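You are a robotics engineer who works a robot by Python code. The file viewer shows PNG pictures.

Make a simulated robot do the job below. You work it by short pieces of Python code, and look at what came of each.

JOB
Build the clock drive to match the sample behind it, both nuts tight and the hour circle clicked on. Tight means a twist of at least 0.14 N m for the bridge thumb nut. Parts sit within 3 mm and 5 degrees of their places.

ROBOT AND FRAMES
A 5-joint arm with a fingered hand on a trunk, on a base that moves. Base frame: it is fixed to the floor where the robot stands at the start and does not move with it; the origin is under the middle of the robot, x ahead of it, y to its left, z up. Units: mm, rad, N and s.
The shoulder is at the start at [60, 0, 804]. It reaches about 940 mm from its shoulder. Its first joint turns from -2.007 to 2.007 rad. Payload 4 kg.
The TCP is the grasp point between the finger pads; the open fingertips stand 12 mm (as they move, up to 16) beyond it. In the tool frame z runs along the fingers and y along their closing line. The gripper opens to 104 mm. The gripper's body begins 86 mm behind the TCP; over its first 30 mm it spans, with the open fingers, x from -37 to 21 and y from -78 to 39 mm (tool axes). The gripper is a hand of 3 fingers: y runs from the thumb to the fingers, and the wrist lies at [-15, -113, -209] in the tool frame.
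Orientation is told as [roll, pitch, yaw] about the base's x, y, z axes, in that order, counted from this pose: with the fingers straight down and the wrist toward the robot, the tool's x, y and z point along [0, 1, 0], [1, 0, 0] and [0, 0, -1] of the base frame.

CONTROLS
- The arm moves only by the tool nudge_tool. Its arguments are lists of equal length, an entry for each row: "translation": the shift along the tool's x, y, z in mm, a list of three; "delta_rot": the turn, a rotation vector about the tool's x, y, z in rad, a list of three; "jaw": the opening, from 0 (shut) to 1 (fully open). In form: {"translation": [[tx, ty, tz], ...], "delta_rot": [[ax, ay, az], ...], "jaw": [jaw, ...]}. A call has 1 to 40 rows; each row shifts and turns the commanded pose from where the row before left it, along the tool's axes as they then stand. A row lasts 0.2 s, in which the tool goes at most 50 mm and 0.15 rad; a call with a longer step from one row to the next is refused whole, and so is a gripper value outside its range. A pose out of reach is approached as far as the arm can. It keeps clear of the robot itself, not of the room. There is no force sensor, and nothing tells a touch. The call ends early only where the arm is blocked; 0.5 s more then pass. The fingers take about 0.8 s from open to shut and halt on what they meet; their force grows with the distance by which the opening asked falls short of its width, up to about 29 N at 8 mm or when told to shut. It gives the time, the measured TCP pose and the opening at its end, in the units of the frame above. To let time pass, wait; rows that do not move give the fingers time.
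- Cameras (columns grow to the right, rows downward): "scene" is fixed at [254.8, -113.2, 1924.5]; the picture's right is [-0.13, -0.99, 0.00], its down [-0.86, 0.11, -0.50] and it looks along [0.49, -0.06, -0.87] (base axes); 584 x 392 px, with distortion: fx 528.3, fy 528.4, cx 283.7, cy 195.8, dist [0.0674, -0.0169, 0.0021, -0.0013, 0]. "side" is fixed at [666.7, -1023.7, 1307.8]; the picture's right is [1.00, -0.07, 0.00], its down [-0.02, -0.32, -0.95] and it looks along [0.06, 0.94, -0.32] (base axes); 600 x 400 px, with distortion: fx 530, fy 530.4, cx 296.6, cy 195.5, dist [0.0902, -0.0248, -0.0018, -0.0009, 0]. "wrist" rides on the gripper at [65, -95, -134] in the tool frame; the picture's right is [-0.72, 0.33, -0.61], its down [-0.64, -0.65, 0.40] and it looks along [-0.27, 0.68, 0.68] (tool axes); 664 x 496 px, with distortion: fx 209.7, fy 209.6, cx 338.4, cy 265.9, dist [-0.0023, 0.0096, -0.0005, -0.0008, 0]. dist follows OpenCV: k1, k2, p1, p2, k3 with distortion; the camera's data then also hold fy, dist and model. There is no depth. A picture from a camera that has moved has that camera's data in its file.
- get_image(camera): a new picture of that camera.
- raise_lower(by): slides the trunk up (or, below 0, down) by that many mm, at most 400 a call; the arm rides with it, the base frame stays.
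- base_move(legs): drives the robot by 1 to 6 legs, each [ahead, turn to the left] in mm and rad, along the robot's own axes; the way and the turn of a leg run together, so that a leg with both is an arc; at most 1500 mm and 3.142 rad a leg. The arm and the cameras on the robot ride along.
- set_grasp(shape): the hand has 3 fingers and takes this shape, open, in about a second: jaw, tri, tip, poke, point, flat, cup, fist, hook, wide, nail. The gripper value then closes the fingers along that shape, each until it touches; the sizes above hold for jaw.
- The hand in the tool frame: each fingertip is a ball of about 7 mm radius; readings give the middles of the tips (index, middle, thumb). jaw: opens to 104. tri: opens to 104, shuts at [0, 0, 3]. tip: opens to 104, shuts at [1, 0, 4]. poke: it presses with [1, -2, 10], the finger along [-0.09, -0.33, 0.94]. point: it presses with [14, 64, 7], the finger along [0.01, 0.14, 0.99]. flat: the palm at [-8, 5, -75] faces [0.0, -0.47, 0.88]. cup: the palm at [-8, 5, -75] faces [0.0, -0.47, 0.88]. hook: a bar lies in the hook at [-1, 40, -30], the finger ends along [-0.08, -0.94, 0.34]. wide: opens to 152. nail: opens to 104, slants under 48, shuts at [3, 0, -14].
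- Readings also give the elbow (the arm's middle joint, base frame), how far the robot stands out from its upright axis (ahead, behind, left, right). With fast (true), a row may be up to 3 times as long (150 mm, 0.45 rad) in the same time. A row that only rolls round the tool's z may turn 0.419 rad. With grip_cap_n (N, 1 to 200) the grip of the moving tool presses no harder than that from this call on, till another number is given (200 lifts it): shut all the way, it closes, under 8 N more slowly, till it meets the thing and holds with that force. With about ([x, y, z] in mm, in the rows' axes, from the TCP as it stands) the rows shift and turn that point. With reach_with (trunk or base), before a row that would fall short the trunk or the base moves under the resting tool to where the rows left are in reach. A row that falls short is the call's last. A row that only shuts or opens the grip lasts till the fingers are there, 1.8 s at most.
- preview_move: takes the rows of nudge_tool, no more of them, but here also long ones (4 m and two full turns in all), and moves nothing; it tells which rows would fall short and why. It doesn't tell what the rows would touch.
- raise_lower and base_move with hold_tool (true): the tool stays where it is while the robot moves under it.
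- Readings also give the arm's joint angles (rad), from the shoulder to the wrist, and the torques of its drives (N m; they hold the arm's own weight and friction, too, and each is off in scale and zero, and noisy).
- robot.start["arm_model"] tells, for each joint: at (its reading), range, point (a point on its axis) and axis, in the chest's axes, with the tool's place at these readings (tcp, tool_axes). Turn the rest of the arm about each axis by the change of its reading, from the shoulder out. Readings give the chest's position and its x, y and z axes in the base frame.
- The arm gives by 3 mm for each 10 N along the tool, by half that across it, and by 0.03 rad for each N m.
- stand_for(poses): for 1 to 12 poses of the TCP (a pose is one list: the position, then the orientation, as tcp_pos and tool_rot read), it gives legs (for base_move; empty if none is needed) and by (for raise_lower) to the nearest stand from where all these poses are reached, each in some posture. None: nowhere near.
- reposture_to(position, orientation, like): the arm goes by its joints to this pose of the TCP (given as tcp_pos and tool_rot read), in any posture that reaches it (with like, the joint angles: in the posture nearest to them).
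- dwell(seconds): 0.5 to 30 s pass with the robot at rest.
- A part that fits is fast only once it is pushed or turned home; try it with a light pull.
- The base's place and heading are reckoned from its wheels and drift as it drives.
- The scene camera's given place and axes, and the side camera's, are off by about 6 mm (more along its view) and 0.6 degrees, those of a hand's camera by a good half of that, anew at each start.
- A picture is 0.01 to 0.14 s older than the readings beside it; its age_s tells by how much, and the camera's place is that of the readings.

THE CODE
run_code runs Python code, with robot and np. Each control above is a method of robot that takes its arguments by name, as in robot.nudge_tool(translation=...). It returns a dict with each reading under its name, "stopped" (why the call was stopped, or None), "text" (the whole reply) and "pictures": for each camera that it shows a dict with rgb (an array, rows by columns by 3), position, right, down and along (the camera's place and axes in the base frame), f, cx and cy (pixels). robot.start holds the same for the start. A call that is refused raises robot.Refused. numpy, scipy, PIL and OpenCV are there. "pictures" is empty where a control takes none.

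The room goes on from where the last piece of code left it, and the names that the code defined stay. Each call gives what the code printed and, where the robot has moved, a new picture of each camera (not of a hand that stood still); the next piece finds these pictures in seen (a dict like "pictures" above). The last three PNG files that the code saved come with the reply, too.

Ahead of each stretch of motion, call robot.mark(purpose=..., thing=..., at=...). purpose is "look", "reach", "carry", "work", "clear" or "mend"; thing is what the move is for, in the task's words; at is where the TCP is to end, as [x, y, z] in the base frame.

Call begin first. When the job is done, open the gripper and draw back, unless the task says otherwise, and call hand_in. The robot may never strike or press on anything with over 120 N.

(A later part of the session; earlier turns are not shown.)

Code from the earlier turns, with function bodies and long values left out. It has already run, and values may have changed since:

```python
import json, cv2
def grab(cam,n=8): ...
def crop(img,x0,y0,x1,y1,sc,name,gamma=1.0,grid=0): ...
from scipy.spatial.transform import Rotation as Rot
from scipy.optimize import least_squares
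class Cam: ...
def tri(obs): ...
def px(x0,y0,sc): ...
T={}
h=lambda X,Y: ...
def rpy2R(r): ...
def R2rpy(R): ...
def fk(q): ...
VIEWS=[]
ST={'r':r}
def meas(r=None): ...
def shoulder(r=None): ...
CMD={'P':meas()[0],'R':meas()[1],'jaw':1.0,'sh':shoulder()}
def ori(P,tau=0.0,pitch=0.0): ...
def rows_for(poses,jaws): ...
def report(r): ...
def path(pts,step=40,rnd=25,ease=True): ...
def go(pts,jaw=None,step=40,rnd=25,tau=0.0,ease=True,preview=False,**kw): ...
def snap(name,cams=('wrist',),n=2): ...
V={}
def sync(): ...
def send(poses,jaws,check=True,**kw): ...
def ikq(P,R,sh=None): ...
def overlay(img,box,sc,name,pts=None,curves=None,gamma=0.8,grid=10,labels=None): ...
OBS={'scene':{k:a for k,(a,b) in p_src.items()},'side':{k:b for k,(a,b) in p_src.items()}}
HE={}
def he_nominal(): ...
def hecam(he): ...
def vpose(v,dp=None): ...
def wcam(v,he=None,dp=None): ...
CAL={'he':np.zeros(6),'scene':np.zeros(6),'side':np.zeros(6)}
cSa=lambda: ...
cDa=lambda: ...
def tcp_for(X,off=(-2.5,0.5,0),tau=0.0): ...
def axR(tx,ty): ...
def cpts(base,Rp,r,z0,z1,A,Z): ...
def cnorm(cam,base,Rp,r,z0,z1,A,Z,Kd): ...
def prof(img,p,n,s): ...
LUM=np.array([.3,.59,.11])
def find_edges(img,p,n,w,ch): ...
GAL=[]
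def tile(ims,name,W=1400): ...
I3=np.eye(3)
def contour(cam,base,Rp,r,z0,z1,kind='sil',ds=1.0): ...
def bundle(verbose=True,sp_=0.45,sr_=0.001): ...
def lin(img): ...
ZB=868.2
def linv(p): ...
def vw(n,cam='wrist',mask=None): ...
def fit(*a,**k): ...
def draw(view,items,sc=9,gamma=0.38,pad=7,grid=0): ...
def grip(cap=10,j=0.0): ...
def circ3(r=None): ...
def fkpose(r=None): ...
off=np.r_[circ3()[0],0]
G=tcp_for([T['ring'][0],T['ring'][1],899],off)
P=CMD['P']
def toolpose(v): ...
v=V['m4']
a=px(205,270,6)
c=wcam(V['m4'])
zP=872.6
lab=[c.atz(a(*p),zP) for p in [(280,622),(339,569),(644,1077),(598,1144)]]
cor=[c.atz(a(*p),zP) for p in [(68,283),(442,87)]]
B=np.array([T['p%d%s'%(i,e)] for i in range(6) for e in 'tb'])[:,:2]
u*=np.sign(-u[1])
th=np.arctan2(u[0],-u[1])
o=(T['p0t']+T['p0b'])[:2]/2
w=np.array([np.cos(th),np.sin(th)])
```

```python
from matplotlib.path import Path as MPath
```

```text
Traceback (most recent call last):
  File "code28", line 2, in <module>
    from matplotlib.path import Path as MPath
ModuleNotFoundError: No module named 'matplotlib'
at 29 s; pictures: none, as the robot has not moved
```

```python
def inpoly(poly,p):
    poly=np.array(poly,np.float32).reshape(-1,1,2); return np.array([cv2.pointPolygonTest(poly,(float(a),float(b)),False)>=0 for a,b in p],bool)
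HANDP=[(316,288),(328,268),(352,244),(400,213),(450,220),(664,232),(664,500),(535,500),(495,385),(425,325),(362,350),(335,344),(308,330)]
def hmask(extra=()):
    return lambda p: ~np.any([inpoly(q,p) for q in [HANDP,*extra]],axis=0)
def hull(cam,base,Rp,r,z0,z1,pad=2.5):
    a=np.linspace(0,6.283,24); p=np.vstack([cam.proj(cpts(base,Rp,r+pad,z0-pad,z1+pad,a,np.full(24,z))) for z in (0,1)])
    return cv2.convexHull(p.astype(np.float32)).reshape(-1,2)
def lineitem(A,B,ch=None,keep=None):
    d=B-A; L=np.linalg.norm(d); z=d/L; x=np.cross(z,[0.1,0.2,0.97]); x/=np.linalg.norm(x)
    return (A,np.c_[x,np.cross(z,x),z],1e-3,0,L,'sideL',ch,keep)
# PL: ox,oy,th,zP,s_ring,s1,s2,s3,s4,s5,rpin,hpin,hstud,l0,l1,lw0,lw1,rring_out,rring_in,zring
PL=np.array([o[0],o[1],th,872.8,34,64,97,132.7,172.1,216.1,2.9,76.5,89,52.7,163.5,-43,-30.5,19.5,16.5,2.0])
def pw(s,w=0,z=0,p=None):
    p=PL if p is None else p; th=p[2]
    return np.array([p[0]+s*np.sin(th)+w*np.cos(th),p[1]-s*np.cos(th)+w*np.sin(th),p[3]+z])
def pin_s(i,p=None):
    p=PL if p is None else p; return 0.0 if i==0 else p[4+i]
def pin(i,z=0): return pw(pin_s(i),0,z)
def plate_items(p,zlo=(6,)*6,ring=True,label=True):
    it=[]
    for i in range(6):
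        top=(p[12]-19) if i in(0,5) else p[11]-3
        if zlo[i]<top-4: it.append((pw(pin_s(i,p),0,0,p),I3,p[10],zlo[i],top,'sides',None))
    if label:
        q=lambda s,w: pw(s,w,0.1,p)
        it+=[lineitem(q(p[13]+2,p[16]),q(p[14]-2,p[16])),lineitem(q(p[13]+2,p[15]),q(p[14]-2,p[15])),lineitem(q(p[13],p[15]+1.5),q(p[13],p[16]-1.5)),lineitem(q(p[14],p[15]+1.5),q(p[14],p[16]-1.5))]
    if ring:
        b=pw(p[4],0,0,p); it+=[(b,I3,p[17],0,p[19],'top',-LUM),(b,I3,p[18],0,p[19],'top',LUM)]
    return it
vs=['m1','m2','m4','b3']; n0=len(PL)
x0=np.r_[PL,CAL['he'],np.concatenate([np.zeros(6) for n in vs])]
pr=np.r_[[2,2,0.01,1],[1]*6,0.5,0.01,0.01,[1]*4,1,1,1,[0.35]*3,[0.0012]*3,np.tile([0.4]*3+[0.0008]*3,len(vs))]
c4=wcam(V['m4']); P4,R4=vpose(V['m4'])
mh=hull(c4,P4,I3,16,-27,0)
views=[((lambda x,i=i,n=n:wcam(V[n],x[n0:n0+6],x[n0+6+6*i:n0+12+6*i])),linv(V[n]['wrist']),hmask([mh]) if n=='m4' else None) for i,n in enumerate(vs)]
views+=[vw('scene'),vw('side')]
GAL.clear()
x,sd=fit(lambda x,i:plate_items(x[:n0],ring=(i==2),label=i<4),x0,views,ws=(1.5,1,0.8),prior=pr,show=True,sc=4,verbose=False,gmin=3)
print(x[:n0],sd[:n0]); print(np.degrees(x[2]),'he',x[n0:n0+3],np.degrees(x[n0+3:n0+6])); print(x[n0+6:].reshape(-1,6)*[1,1,1,57.3,57.3,57.3])
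tile([GAL[0],GAL[2]],'a.png'); XP=x
```

```text
[967.97 214.55   0.18 870.91  34.    64.08  97.06 133.03 172.05 216.01   2.95  76.5   89.    52.9  163.06 -43.15 -30.81  19.01  16.35   3.65] [0.13 0.22 0.   1.11 0.13 0.12 0.16 0.19 0.23 0.27 0.01 0.02 0.02 0.19 0.28 0.14 0.14 0.08 0.07 0.49]
10.279983102368377 he [ 0.44 -5.17 -3.98] [-0.1  -0.23 -0.24]
[[ 0.19 -0.08  0.34 -0.1  -0.   -0.  ]
 [ 0.07 -0.94 -0.   -0.02  0.03  0.01]
 [ 0.01  0.33 -1.62  0.04  0.02 -0.  ]
 [-0.04  0.45 -0.   -0.02 -0.01  0.01]]
at 29 s; pictures: a.png
```

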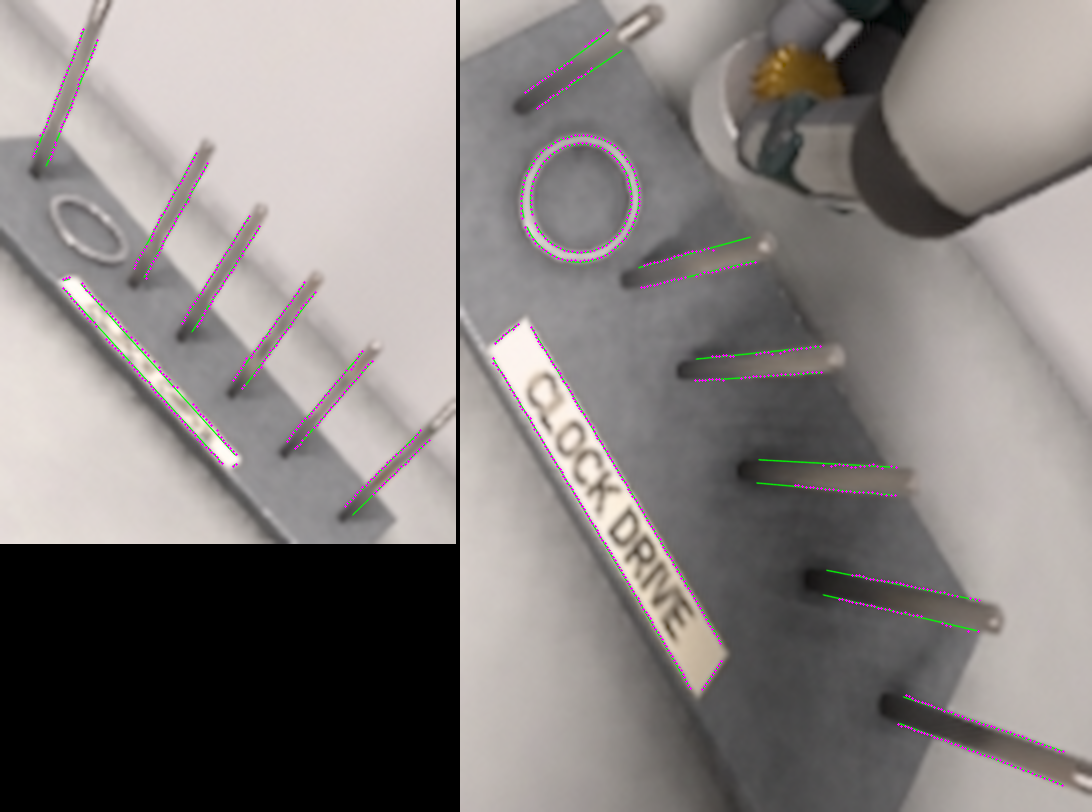

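```python
def fit(model,x0,views,ws=(2.5,1.5,1.0,1.0),prior=None,gmin=2,show=None,sc=8,verbose=True,gamma=0.38,xinit=None,sig=0.25):
    x=np.array(x0 if xinit is None else xinit,float); camof=lambda vw,x: vw[0](x) if callable(vw[0]) else vw[0]
    for w in ws:
        D=[]
        for i,vw_ in enumerate(views):
            cam=camof(vw_,x)
            for j,m in enumerate(model(x,i)):
                A,Z,Kd=contour(cam,*m[:6]); X3=cpts(*m[:5],A,Z)
                if ((X3-cam.C)@cam.R[2]).min()<15: continue
                p,n=cnorm(cam,*m[:5],A,Z,Kd)
                if np.abs(p).max()>3000: continue
                s,g,ok=find_edges(vw_[1],p,n,w,m[6]); ok&=g>gmin
                if len(vw_)>2 and vw_[2] is not None: ok&=vw_[2](p)
                if len(m)>7 and m[7] is not None: ok&=m[7](p,n,A,Z,X3)
                if ok.sum(): D.append((i,j,A[ok],Z[ok],(p+s[:,None]*n)[ok],n[ok],np.minimum(1,g[ok]/(4*gmin))))
        def res(x,raw=False):
            out=[]; ms={}; cs={}
            for i,j,A,Z,q,n,wt in D:
                if i not in ms: ms[i]=model(x,i); cs[i]=camof(views[i],x)
                e=((cs[i].proj(cpts(*ms[i][j][:5],A,Z))-q)*n).sum(1); c=max(0.25,0.25*w)
                out.append(e if raw else np.sign(e)*c*np.sqrt(np.log1p((e/c)**2))*wt/sig/1.5)
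            if prior is not None and not raw: out.append((x-np.array(x0))/np.array(prior))
            return np.concatenate(out)
        s=least_squares(res,x,x_scale='jac',max_nfev=30); x=s.x
    e=res(x,True); J=s.jac; sd=np.sqrt(np.diag(np.linalg.pinv(J.T@J)))
    if verbose: print('fit',x.round(3).tolist(),'sd',sd.round(3).tolist(),'n',len(e),'med',np.median(np.abs(e)).round(2))
    FIT.update(n=len(e),med=np.median(np.abs(e)))
    if show:
        ims=[]
        for i,vw_ in enumerate(views):
            cam=camof(vw_,x); cu=[]
            for m in model(x,i):
                for k2 in m[5].replace('sil','botnear+sideR+topfar+sideL').replace('sides','sideL+sideR').split('+'):
                    A,Z,Kd=contour(cam,*m[:5],k2); p=cam.proj(cpts(*m[:5],A,Z))
                    if np.abs(p).max()<1500: cu.append(p)
            if not cu: continue
            allp=np.vstack(cu); lo=allp.min(0)-7; hi=allp.max(0)+8
            q=[d[4] for d in D if d[0]==i]
            a=overlay(vw_[1],(*lo,*hi),sc,None,None,cu,gamma,grid=0); x0_,y0_=max(int(lo[0]),0),max(int(lo[1]),0)
            for pp in (np.vstack(q) if q else []): cv2.circle(a,(int((pp[0]-x0_+.5)*sc),int((pp[1]-y0_+.5)*sc)),1,(255,0,255),-1)
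            ims.append(a)
        if show is True: GAL.extend(ims)
        else: tile(ims,show)
    return x,sd
FIT={}
PL[4:11]=[34,64,97,133,172,216,3.0]; PL[13:17]=[53,163,-43,-31]; PL[17:20]=[19,16.4,3]; PL[3]=872.2
def refit_plate(vs,extra={},zlo={},ring=()):
    n0=9
    def mk(x):
        p=PL.copy(); p[:4]=x[:4]; p[15:20]=x[4:9]; return p
    x0=np.r_[PL[:4],PL[15:20],CAL['he'],np.zeros(6*len(vs))]
    pr=np.r_[[1,1,0.005,0.7],0.3,0.3,0.5,0.5,0.5,[0.35]*3,[0.0012]*3,np.tile([0.4]*3+[0.0008]*3,len(vs))]
    views=[((lambda x,i=i,n=n:wcam(V[n],x[n0:n0+6],x[n0+6+6*i:n0+12+6*i])),linv(V[n]['wrist']),hmask(extra.get(n,()))) for i,n in enumerate(vs)]+[vw('scene'),vw('side')]
    x,sd=fit(lambda x,i:plate_items(mk(x),zlo=zlo.get(vs[i],(6,)*6) if i<len(vs) else (6,)*6,ring=(i<len(vs) and vs[i] in ring),label=i<len(vs)),x0,views,ws=(1.5,1,0.8),prior=pr,verbose=False,gmin=3)
    print(x[:n0],sd[:n0],np.degrees(x[2]),'he',x[n0:n0+3],np.degrees(x[n0+3:n0+6]),FIT); print(x[n0+6:].reshape(-1,6)*[1,1,1,57.3,57.3,57.3])
    return x,mk(x)
x,p=refit_plate(vs,{'m4':[mh]},ring=('m4',))
PL[:]=p; CAL['he']=x[9:15]
for i,n in enumerate(vs): V[n]['dp']=x[15+6*i:21+6*i]
# held motor: x,y,z of the body's bottom centre + tilt
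P4,R4=vpose(V['m4']); print('tcp',P4)
GAL.clear()
b=P4+R4@[-1.6,-1.2,0]+[0,0,-25]
def motor_m(x,i):
    Rp=axR(x[3],x[4])
    return [(x[:3],Rp,15.8,0,12.5,'botnear+sides',None),(x[:3],Rp,15.5,0,12.8,'topnear',None)] if i==0 else [(x[:3],Rp,15.8,0,12.5,'botnear+sides',None)]
v0=vw('m4'); v1=vw('m4','side')
tile([draw(v,[(b,I3,15.8,0,12.5,'botnear+sides+top'),(b,I3,10,16,24,'botnear+top')],sc=14) for v in (v0,v1)],'a.png')
```

```text
[968.03 214.5    0.18 871.92 -43.17 -30.83  19.03  16.36   3.55] [0.1  0.1  0.   0.4  0.09 0.09 0.06 0.06 0.28] 10.248554403691754 he [ 0.3  -5.41 -3.98] [-0.14 -0.16 -0.2 ] {'n': 2570, 'med': np.float64(0.10174146771437723)}
[[ 0.1  -0.06  0.21 -0.01 -0.01 -0.01]
 [-0.04 -0.58  0.23 -0.01 -0.01 -0.02]
 [ 0.1   0.36 -0.48 -0.    0.01  0.02]
 [-0.19  0.32  0.13  0.01 -0.01  0.02]]
tcp [974.23 185.35 997.67]
at 29 s; pictures: a.png
```

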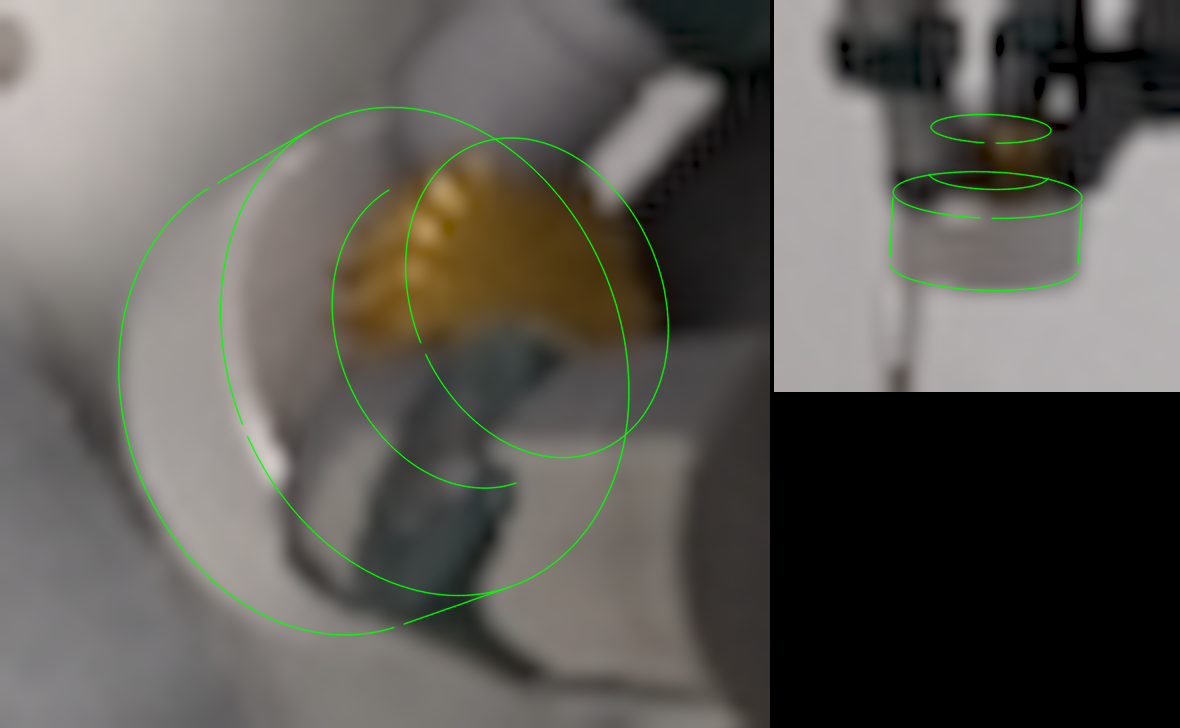

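```python
def held(v,X):  # world point -> tool frame
    P,R=vpose(v); return R.T@(X-P)
vis=lambda p:(p[:,0]<321)&~((p[:,0]>313)&(p[:,1]>308)&(p[:,1]<329))
x,sd=fit(lambda x,i:[(x[:3],axR(x[3],x[4]),15.9,0,12.5,'botnear+sides',None)],np.r_[b,0,0],[vw('m4',mask=vis),vw('m4','side')],ws=(1.2,1,0.8),prior=[1.5,1.5,1.5,0.04,0.04],show='a.png',sc=12,gmin=1.5)
hb=held(V['m4'],x[:3]); print('base in tool',hb,'tilt',np.degrees(x[3:]))
ringc=pw(34)
def goal(X,hb,tau=0.0): return tcp_for(X,hb,tau)
ERR=vpose(V['m4'])[0]-CMD['P']; print('err',ERR)
G=goal(ringc+[0,0,11],hb)-ERR*[1,1,0]
go([G+[0,0,60],G],step=24)
v=snap('m5',('wrist','side'))
print(v['r']['fingertips'])
def localize(n,extra=(),zlo=(6,)*6,ring=False,show=None,more=None):
    v=V[n]
    x,sd=fit(lambda x,i:plate_items(PL,zlo,ring)+(more or []),np.zeros(6),[((lambda x:wcam(v,None,x)),linv(v['wrist']),hmask(extra))],ws=(2,1.2,0.8),prior=[0.45]*3+[0.0009]*3,verbose=False,gmin=3,show=show,sc=4)
    v['dp']=x; print('loc',n,x[:3],np.degrees(x[3:]),'sd',sd[:3],FIT,'err',vpose(v)[0]-CMD['P'])
P,R=vpose(v)
localize('m5',[hull(wcam(v),P+R@hb,I3,16,0,24)],show='b.png')
P,R=vpose(v)
tile([draw(w_,[(P+R@hb,I3,15.9,0,12.5,'botnear+sides+top'),(ringc,I3,16.4,0,3.5,'top'),(ringc,I3,19,0,3.5,'top')],sc=14) for w_ in (vw('m5'),vw('m5','side'))],'c.png')
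```

```text
fit [974.449, 182.179, 972.181, 0.003, 0.021] sd [0.257, 0.172, 0.31, 0.024, 0.024] n 81 med 0.09
base in tool [-2.82 -1.52 25.48] tilt [0.2  1.21]
err [ 0.84 -2.07  0.67]
t 30.5 tcp [973.8 186.4 910.6] err [0.85 0.09 2.2 ] rot err(deg) [0.11 0.11 0.38] w 10.8 stop None
[[6.2, 9.9, 4.9], [-10.5, 9.0, 2.7], [-0.3, -15.8, 3.5]]
loc m5 [ 0.36 -0.3  -0.12] [ 0.04 -0.03  0.05] sd [0.07 0.03 0.13] {'n': 719, 'med': np.float64(0.15223908619788393)} err [ 1.34 -0.55  1.42]
at 31 s; pictures: scene, wrist, side, a.png, b.png, c.png
```

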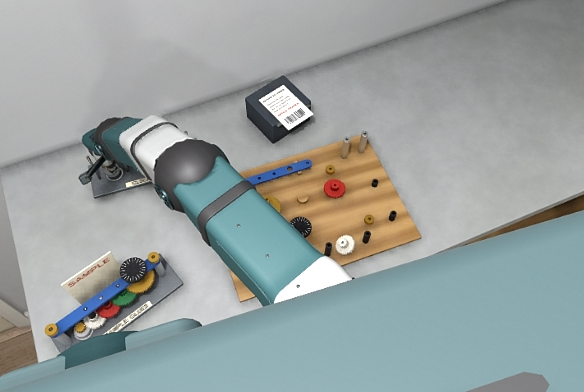

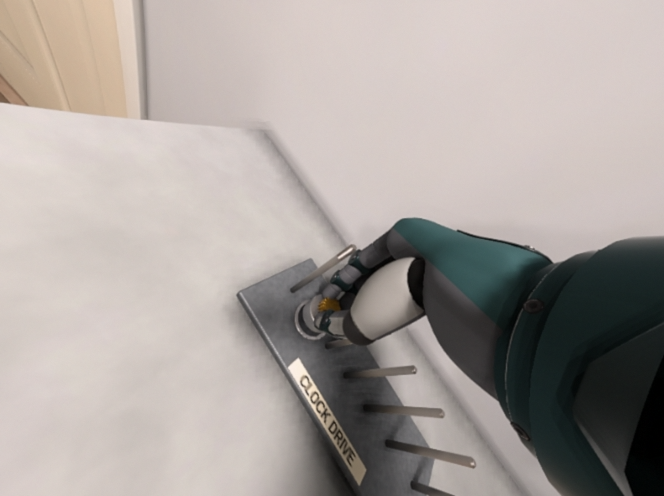

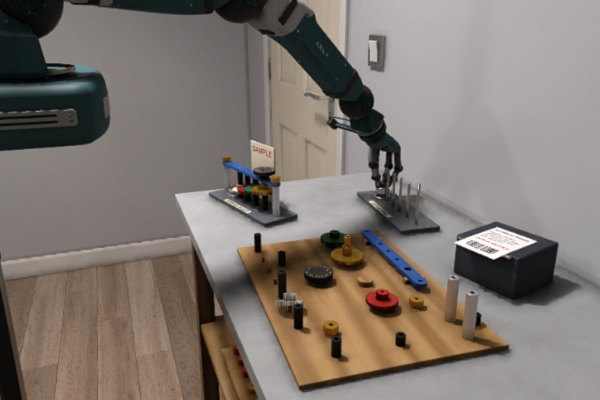

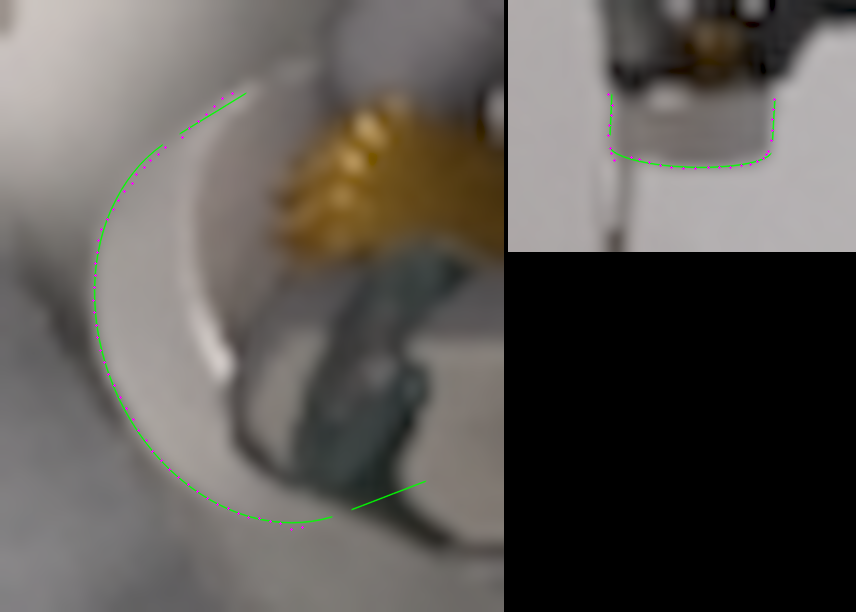

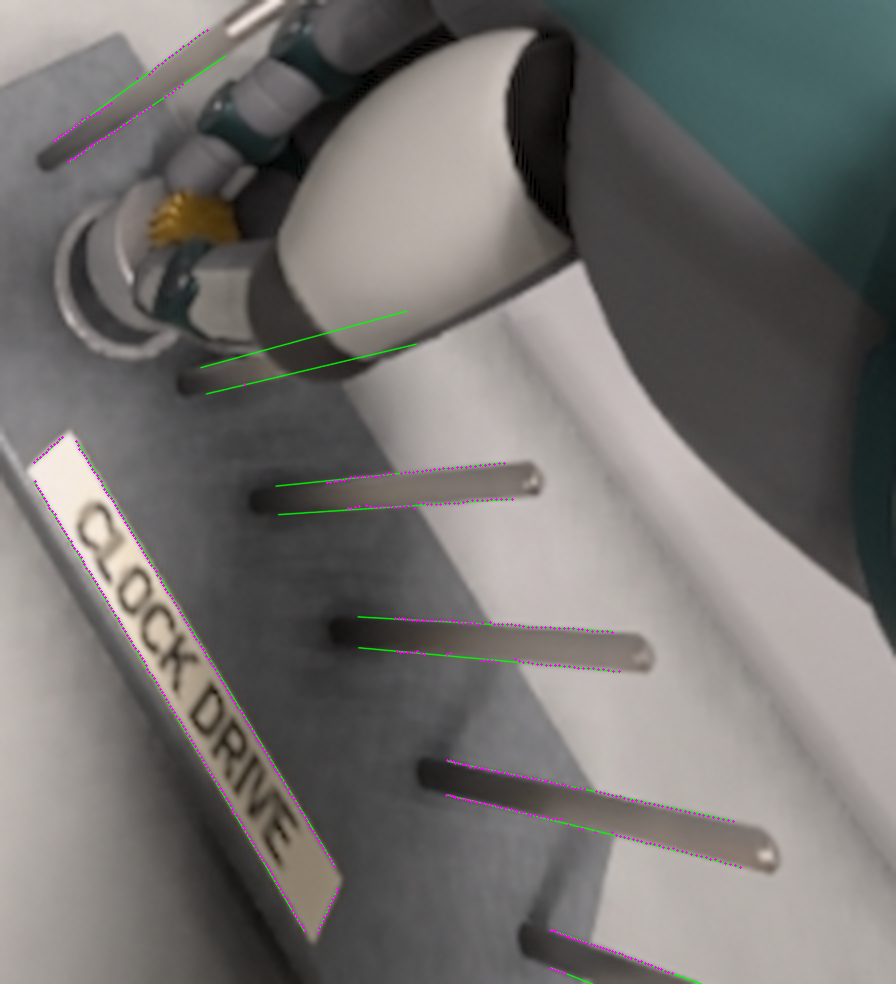

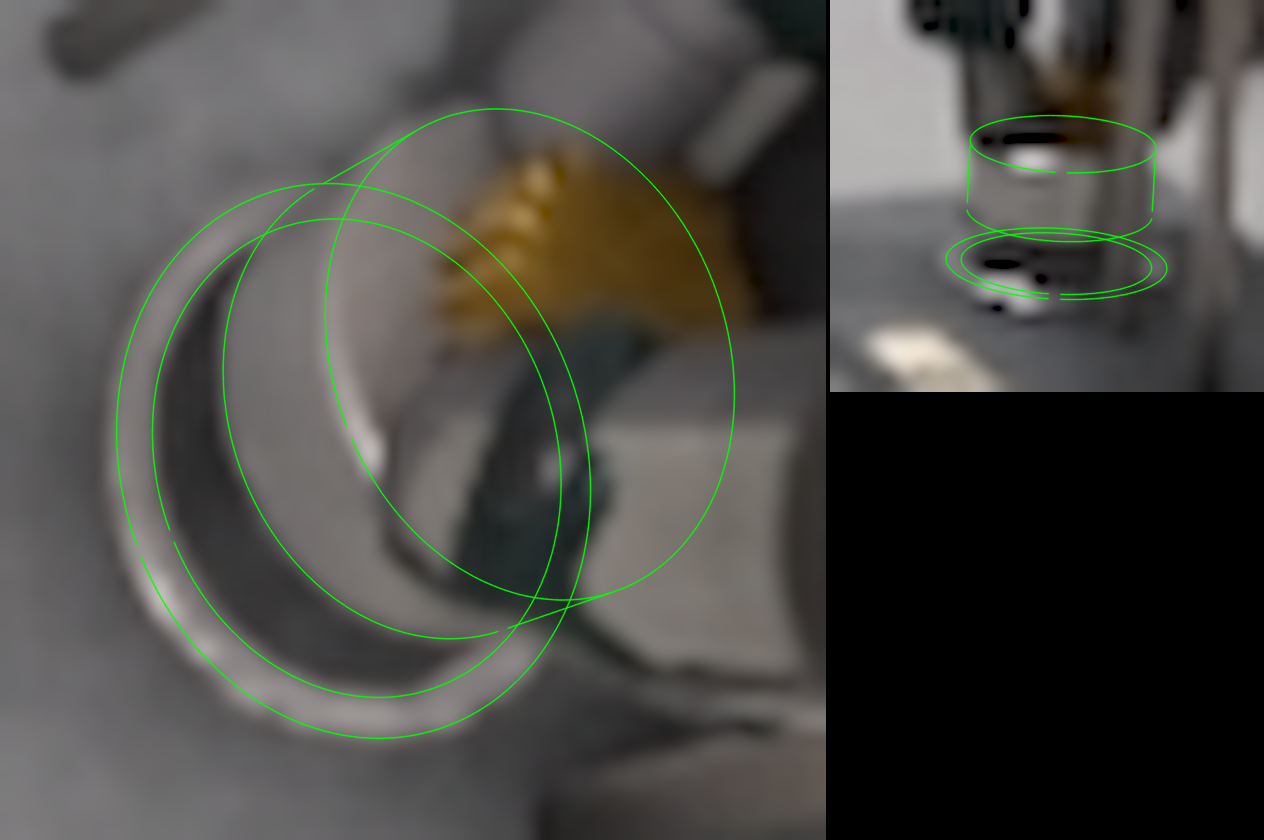

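```python
v=V['m5']; P,R=vpose(v); b=P+R@hb
x,sd=fit(lambda x,i:[(x[:3],I3,15.9,0,12.5,'botnear+sides',-LUM)],b,[vw('m5',mask=lambda p:vis(p)&(p[:,1]>301)&(p[:,0]<318))],ws=(1.5,1,0.8),prior=[1.5,1.5,0.3],show='a.png',sc=12,gmin=1.5)
print('offset from ring',x-ringc, 'in tool',held(v,x)); hb=held(v,x)
d=ringc-x
go([CMD['P']+[d[0],d[1],-3],CMD['P']+[d[0],d[1],d[2]+4.0]],step=4,rnd=2)
v=snap('m6',('wrist','side')); print(v['r']['fingertips'])
P,R=vpose(v)
localize('m6',[hull(wcam(v),P+R@hb,I3,16,0,24)])
P,R=vpose(v); print('motor base - ring',P+R@hb-ringc)
tile([draw(w_,[(P+R@hb,I3,15.9,0,12.5,'botnear+sides+top'),(ringc,I3,19,0,3.5,'top')],sc=14) for w_ in (vw('m6'),vw('m6','side'))]+[crop(v['wrist']['avg'],290,285,350,345,12,None,0.6)],'c.png')
```

```text
fit [974.634, 182.788, 884.336] sd [0.202, 0.128, 0.297] n 35 med 0.07
offset from ring [ 0.55  1.75 12.42] in tool [-2.72 -1.36 25.48]
t 31.7 tcp [974.2 184.7 901.5] err [1.8  0.14 1.52] rot err(deg) [0.11 0.11 0.29] w 10.8 stop None
[[6.2, 9.9, 4.9], [-10.5, 9.0, 2.7], [-0.3, -15.8, 3.5]]
loc m6 [-0.27 -0.58 -0.01] [ 0.01 -0.03  0.03] sd [0.06 0.03 0.12] {'n': 780, 'med': np.float64(0.14477823393871292)} err [ 1.2  -0.75  0.96]
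motor base - ring [-0.14 -0.22  3.54]
at 32 s; pictures: scene, wrist, side, a.png, c.png
```

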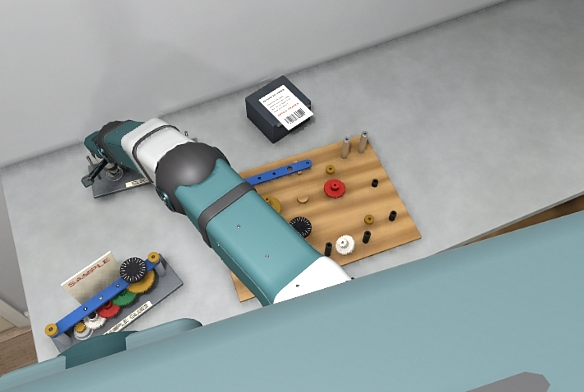

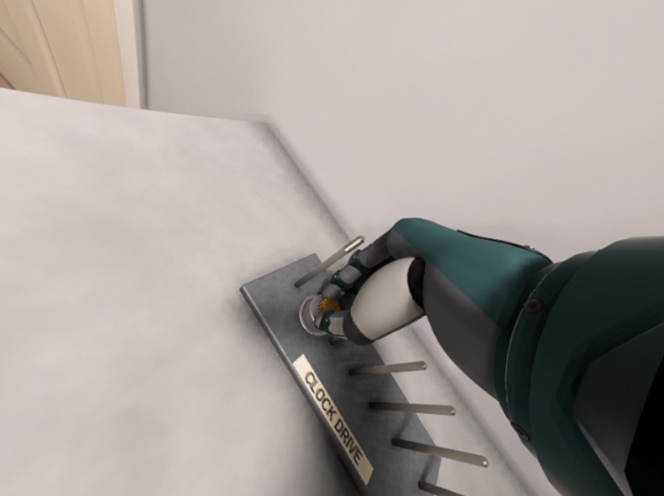

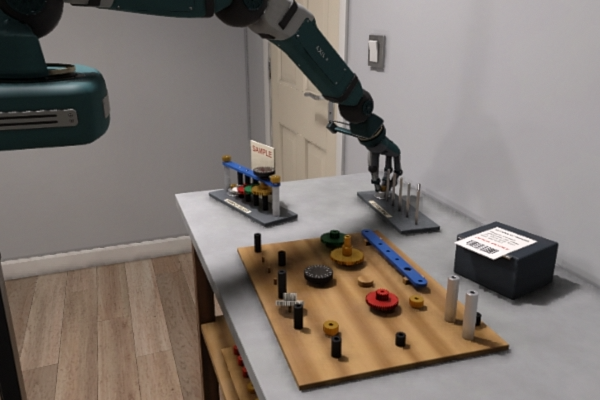

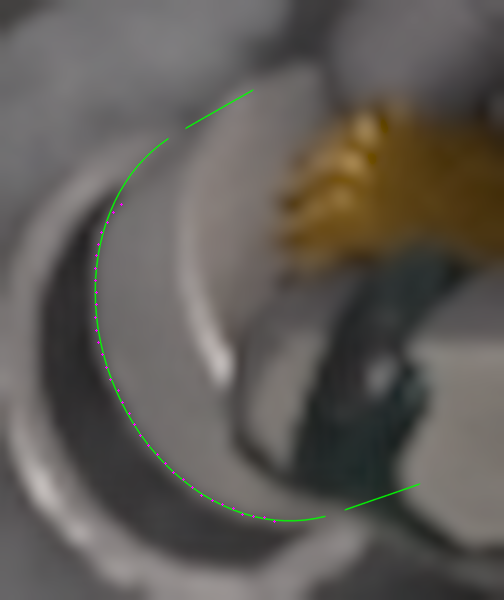

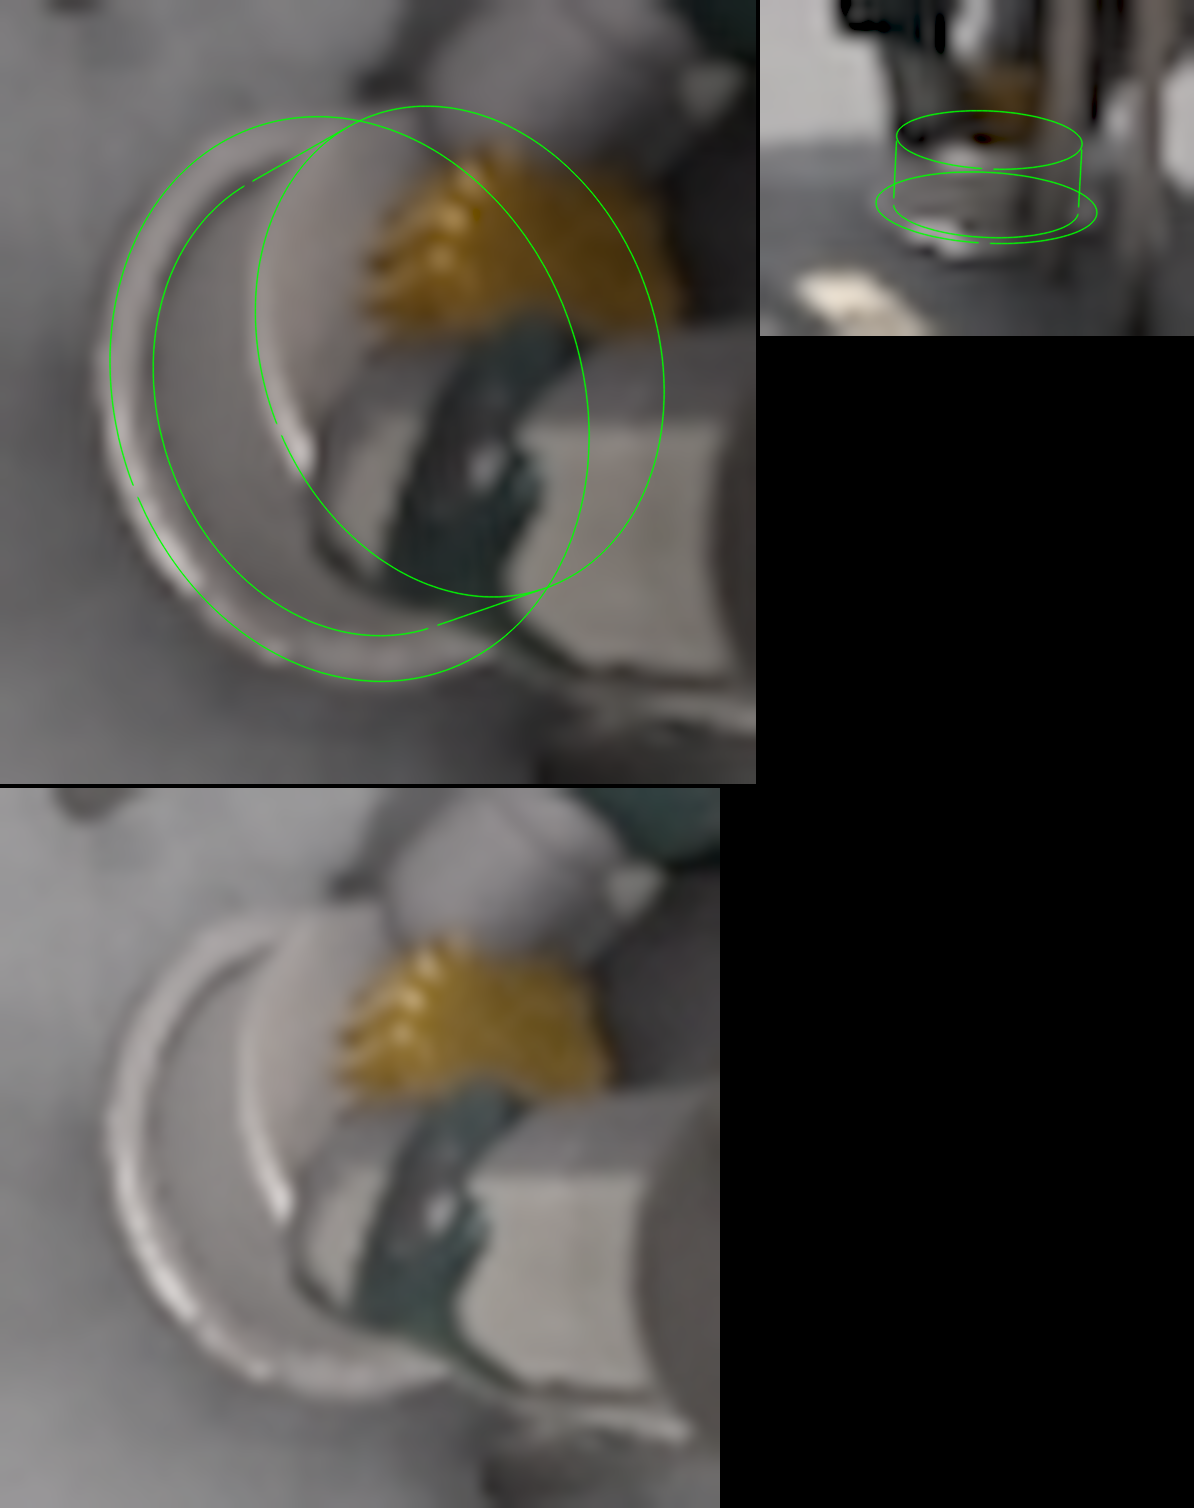

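```python
go([CMD['P']+[0,0,-5.5]],step=2.5,ease=False)
print(ST['r']['joint torques'],V['m6']['r']['joint torques'])
v=snap('m7',('wrist','side')); print(v['r']['fingertips'])
P,R=vpose(v)
localize('m7',[hull(wcam(v),P+R@hb,I3,16,0,24)])
P,R=vpose(v); print('motor base - ring',P+R@hb-ringc)
tile([draw(w_,[(ringc,I3,15.5,0,12.8,'top'),(ringc,I3,10,16,23.5,'top'),(ringc,I3,19,0,3.5,'top')],sc=12) for w_ in (vw('m7'),vw('m7','side'))]+[crop(v['wrist']['avg'],290,285,350,345,10,None,0.6)],'c.png')
```

```text
t 32.8 tcp [973.6 184.3 898.9] err [ 1.2  -0.26  4.42] rot err(deg) [-0.23  0.06  0.23] w 10.7 stop None
[-0.15, -21.4, 0.24, -5.91, -0.05, -0.67, 0.03] [0.14, -23.7, 0.3, -7.44, -0.07, -0.88, 0.02]
[[7.2, 9.1, 3.9], [-10.8, 7.5, 2.8], [-0.3, -15.8, 3.5]]
loc m7 [-0.12 -0.52 -0.12] [-0.    0.   -0.01] sd [0.06 0.03 0.12] {'n': 778, 'med': np.float64(0.14237714611259253)} err [ 2.37 -0.37  3.74]
motor base - ring [1.12 0.22 0.81]
at 33 s; pictures: scene, wrist, side, c.png
```

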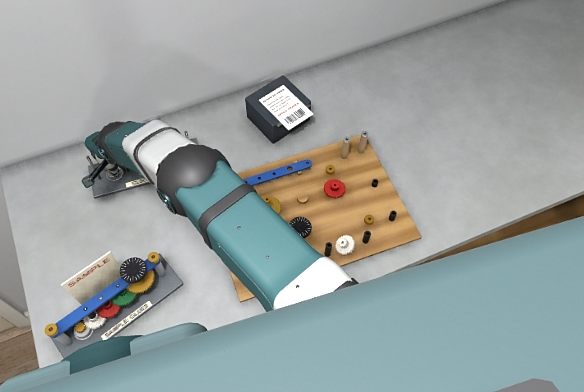

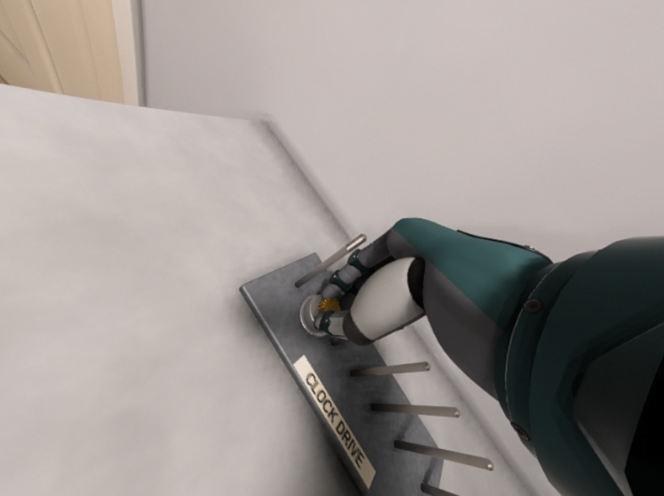

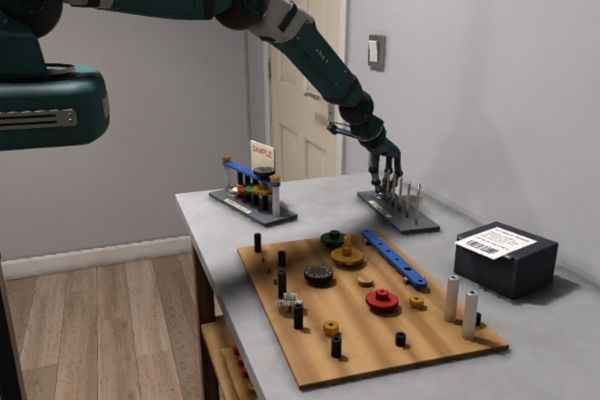

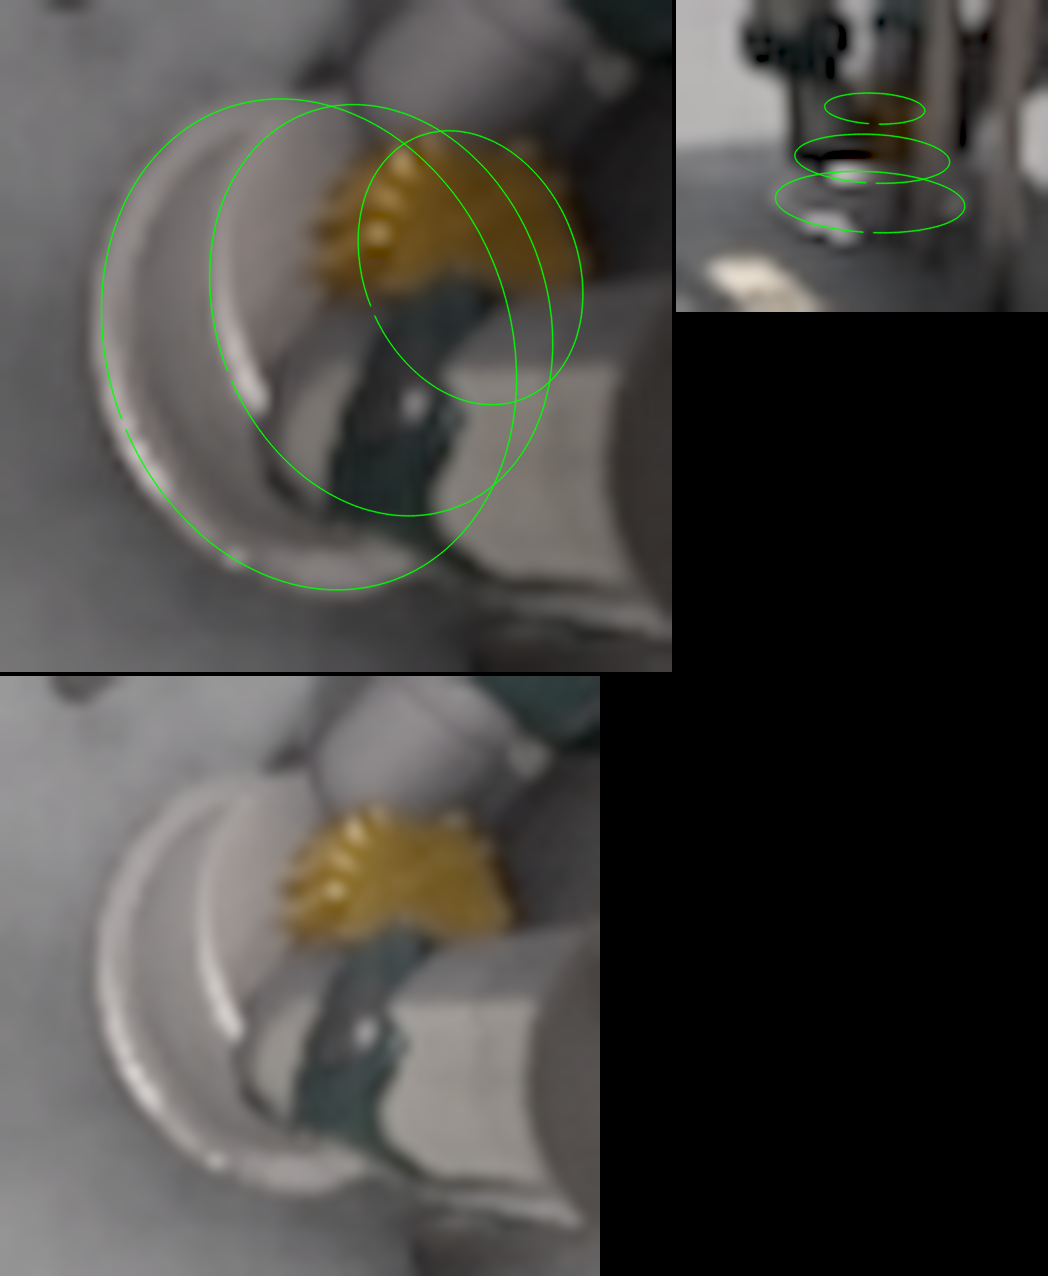

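```python
LOG=[]
P=CMD['P']
robot.mark(purpose='clear',thing='motor',at=(P+[0,0,100]).round().tolist())
send([(P+[0,0,1.5],CMD['R']),(P+[0,0,3],CMD['R']),(P+[0,0,3],CMD['R'])],[0.16,0.26,0.28],check=False)
go([CMD['P']+[0,0,97]],step=30,jaw=0.28)
v=snap('m8',('wrist','side'))
localize('m8')
tile([draw(w_,[(ringc,I3,15.5,0,12.8,'top'),(ringc,I3,10,16,23.5,'top'),(ringc,I3,19,0,3.5,'top')],sc=14) for w_ in (vw('m8'),vw('m8','side'))],'c.png')
x,_=fit(lambda x,i:[(x[:3],I3,15.4,0,13,'top',[0,0,-1])],ringc,[vw('m8')],ws=(1.5,1,1),prior=[1,1,0.2],gmin=3); print(x-ringc)
```

```text
t 34.1 tcp [974.1 183.7 899.6] err [ 1.7  -0.86  2.12] rot err(deg) [-0.    0.11  0.17] w 29.3 stop None
t 35.7 tcp [973.1 183.3 996.9] err [ 0.7  -1.26  2.42] rot err(deg) [-0.    0.11  0.17] w 29.3 stop None
loc m8 [ 0.48 -1.07 -0.08] [ 0.   -0.03 -0.06] sd [0.13 0.09 0.24] {'n': 513, 'med': np.float64(0.10451163530955614)} err [ 1.33 -2.14  2.16]
fit [973.616, 180.729, 871.933] sd [0.151, 0.117, 0.199] n 55 med 0.23
[-0.47 -0.31  0.01]
at 36 s; pictures: scene, wrist, side, c.png
```

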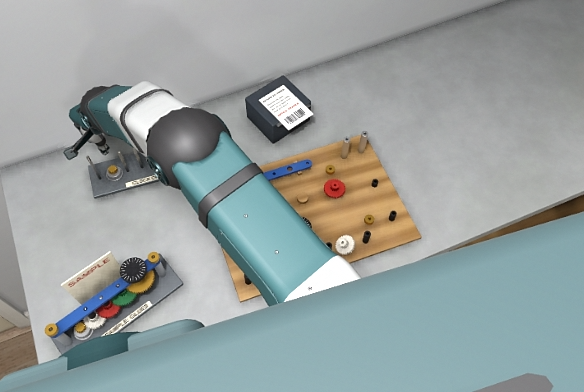

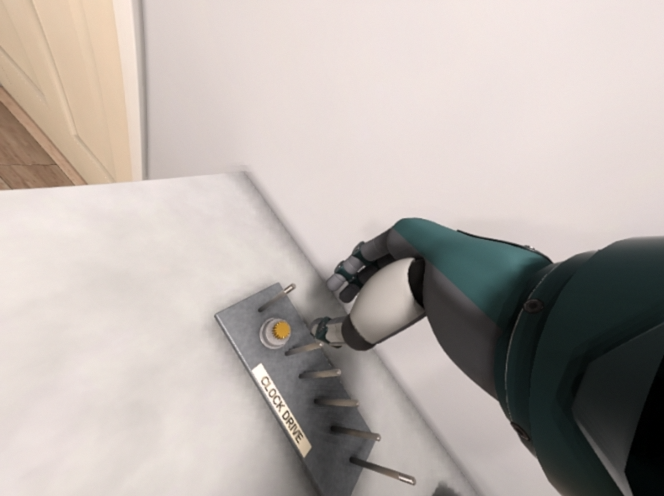

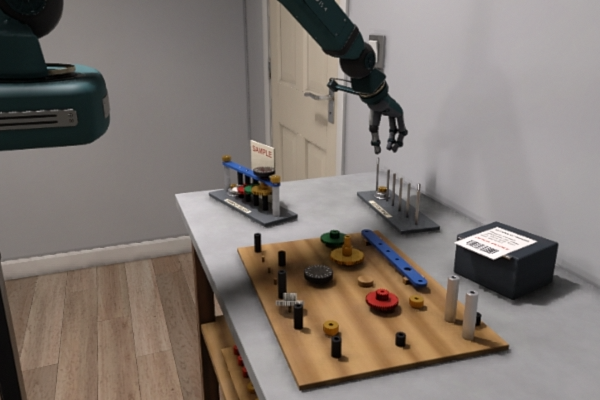

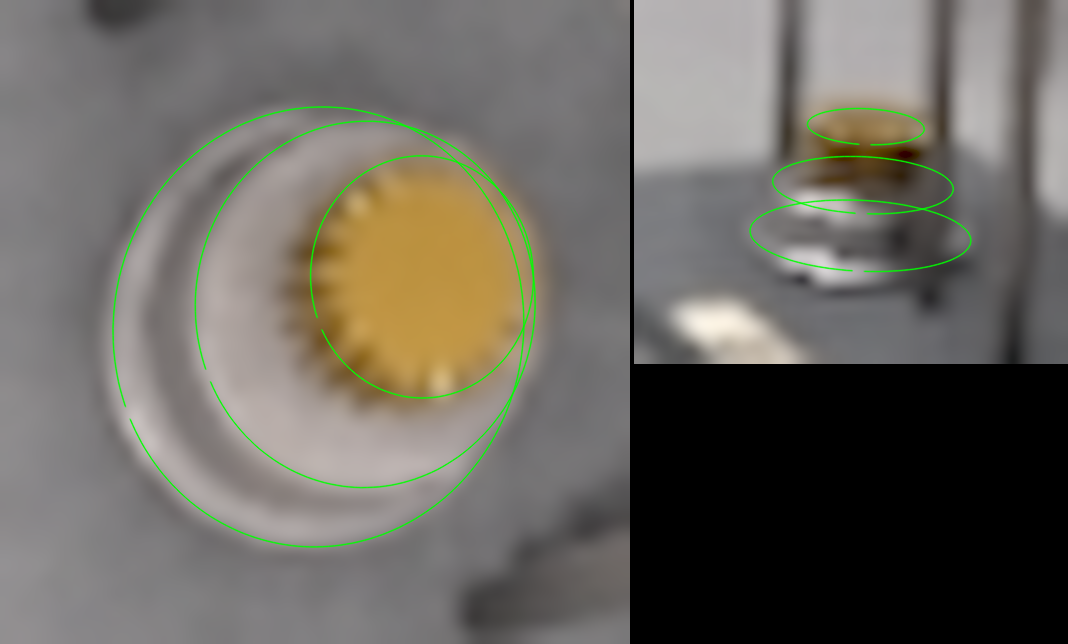

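```python
for k in ['red','green','brass','white','hour','nut1','nut2','pil1','pil2','brL','br1','br2','br3','br4','brR','snL','snR','shour','sh1','sh2']: print(k,T[k],round(T[k][2]-ZB,1))
GAL.clear()
WH={}
for k,ch,r0,vs in [('red',[-1,1,0],24,['b1','b3','m1','scene']),('green',[1,-1,0],27,['b3','m1','scene']),('brass',[0,-.5,1],31,['b3','scene'])]:
    X=T[k]; z1=X[2]-(10 if k!='brass' else 35)
    x,_=fit(lambda x,i:[(np.r_[x[:2],0],I3,x[2],x[3]-5,x[3],'topfar+botnear',ch)],[X[0],X[1],r0,z1],[vw(n) for n in vs],ws=(2.5,1.5,1.2),prior=[0.3,0.3,3,3],gmin=3); WH[k]=x
    b0=np.r_[X[:2],0]
    it=[(b0,I3,x[2],x[3]-5,x[3],'top+botnear'),(b0,I3,9 if k!='brass' else 6,x[3],X[2],'top+botnear')]
    GAL+= [draw(vw('side'),it,sc=9),draw(vw('b3'),it,sc=5)]
tile(GAL,'a.png')
```

```text
red [ 859.04 -316.78  896.15] 27.9
green [819.7  -78.73 895.92] 27.7
brass [ 831.14 -158.51  919.31] 51.1
white [ 718.05 -306.6   893.43] 25.2
hour [ 771.7  -223.75  884.64] 16.4
nut1 [ 912.94 -317.12  881.97] 13.8
nut2 [ 771.65 -378.65  882.27] 14.1
pil1 [ 951.09 -358.14  938.49] 70.3
pil2 [ 960.74 -401.87  938.31] 70.1
brL [888.08 -55.17 884.05] 15.8
br1 [ 901.47 -117.81  884.18] 16.0
br2 [ 908.73 -149.98  884.21] 16.0
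br3 [ 916.29 -185.31  884.31] 16.1
br4 [ 924.85 -223.12  884.56] 16.4
brR [ 934.48 -266.22  883.9 ] 15.7
snL [595.96 261.94 961.58] 93.4
snR [711.15  78.68 962.69] 94.5
shour [686.97 115.24 968.69] 100.5
sh1 [629.88 207.79 949.24] 81.0
sh2 [646.56 179.29 949.46] 81.3
fit [859.007, -317.199, 22.819, 888.091] sd [0.177, 0.114, 0.077, 0.306] n 239 med 0.29
fit [819.824, -78.76, 25.704, 887.494] sd [0.122, 0.089, 0.053, 0.211] n 242 med 0.26
fit [831.396, -158.595, 29.025, 886.906] sd [0.21, 0.128, 0.083, 0.533] n 182 med 0.19
at 36 s; pictures: a.png
```

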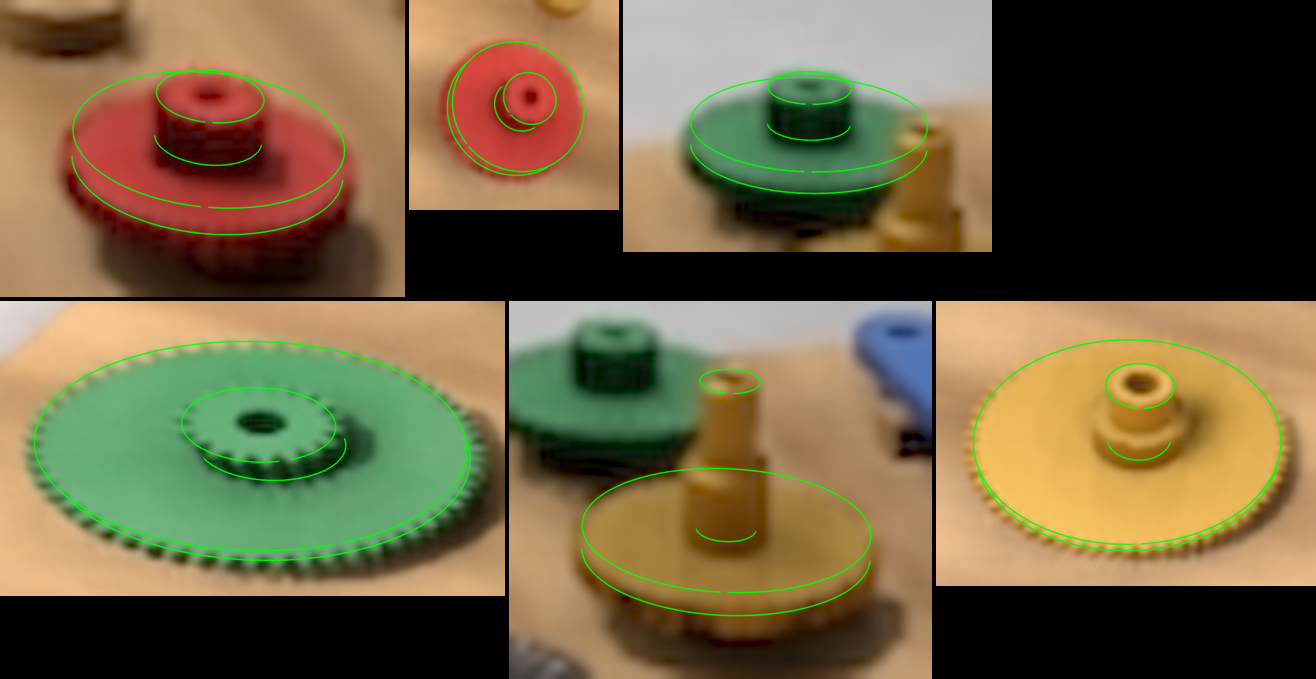

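```python
d=T['snR']-T['snL']; SPL=PL.copy(); SPL[2]=np.arctan2(d[0],-d[1]); mid=(T['snR']+T['snL'])/2
SPL[:2]=mid[:2]-108*d[:2]/np.linalg.norm(d[:2]); print(np.linalg.norm(d))
RW={1:22,2:25,3:28,4:31}; LO={1:15,2:25,3:35,4:45}
def stack_items(p):
    it=[]
    for i in (1,2,3,4):
        b=pw(pin_s(i),0,0,p); it+=[(b,I3,7,0,LO[i],'botnear+sides'),(b,I3,RW[i],LO[i],LO[i]+8,'botnear+topnear')]
        if i<4: it+=[(b,I3,7,LO[i]+20,70,'botnear+sides')]
    for i in (0,5): b=pw(pin_s(i),0,0,p); it+=[(b,I3,8,0,70,'botnear+sides'),(b,I3,11,80,90,'top+botnear')]
    it+=[(pw(172,0,0,p),I3,25,88.5,96.5,'top+botnear')]
    return it
it=stack_items(SPL)
tile([draw(vw('side'),it,sc=13,gamma=0.3,pad=3)],'a.png')
tile([draw(vw('scene'),it,sc=8,gamma=0.35,pad=3)],'b.png')
tile([draw(vw('m1'),it[-6:-4]+it[-7:-6]+it[9:11]+it[-3:],sc=5,gamma=0.35,pad=3)],'c.png')
```

```text
216.46353871341637
at 36 s; pictures: a.png, b.png, c.png
```

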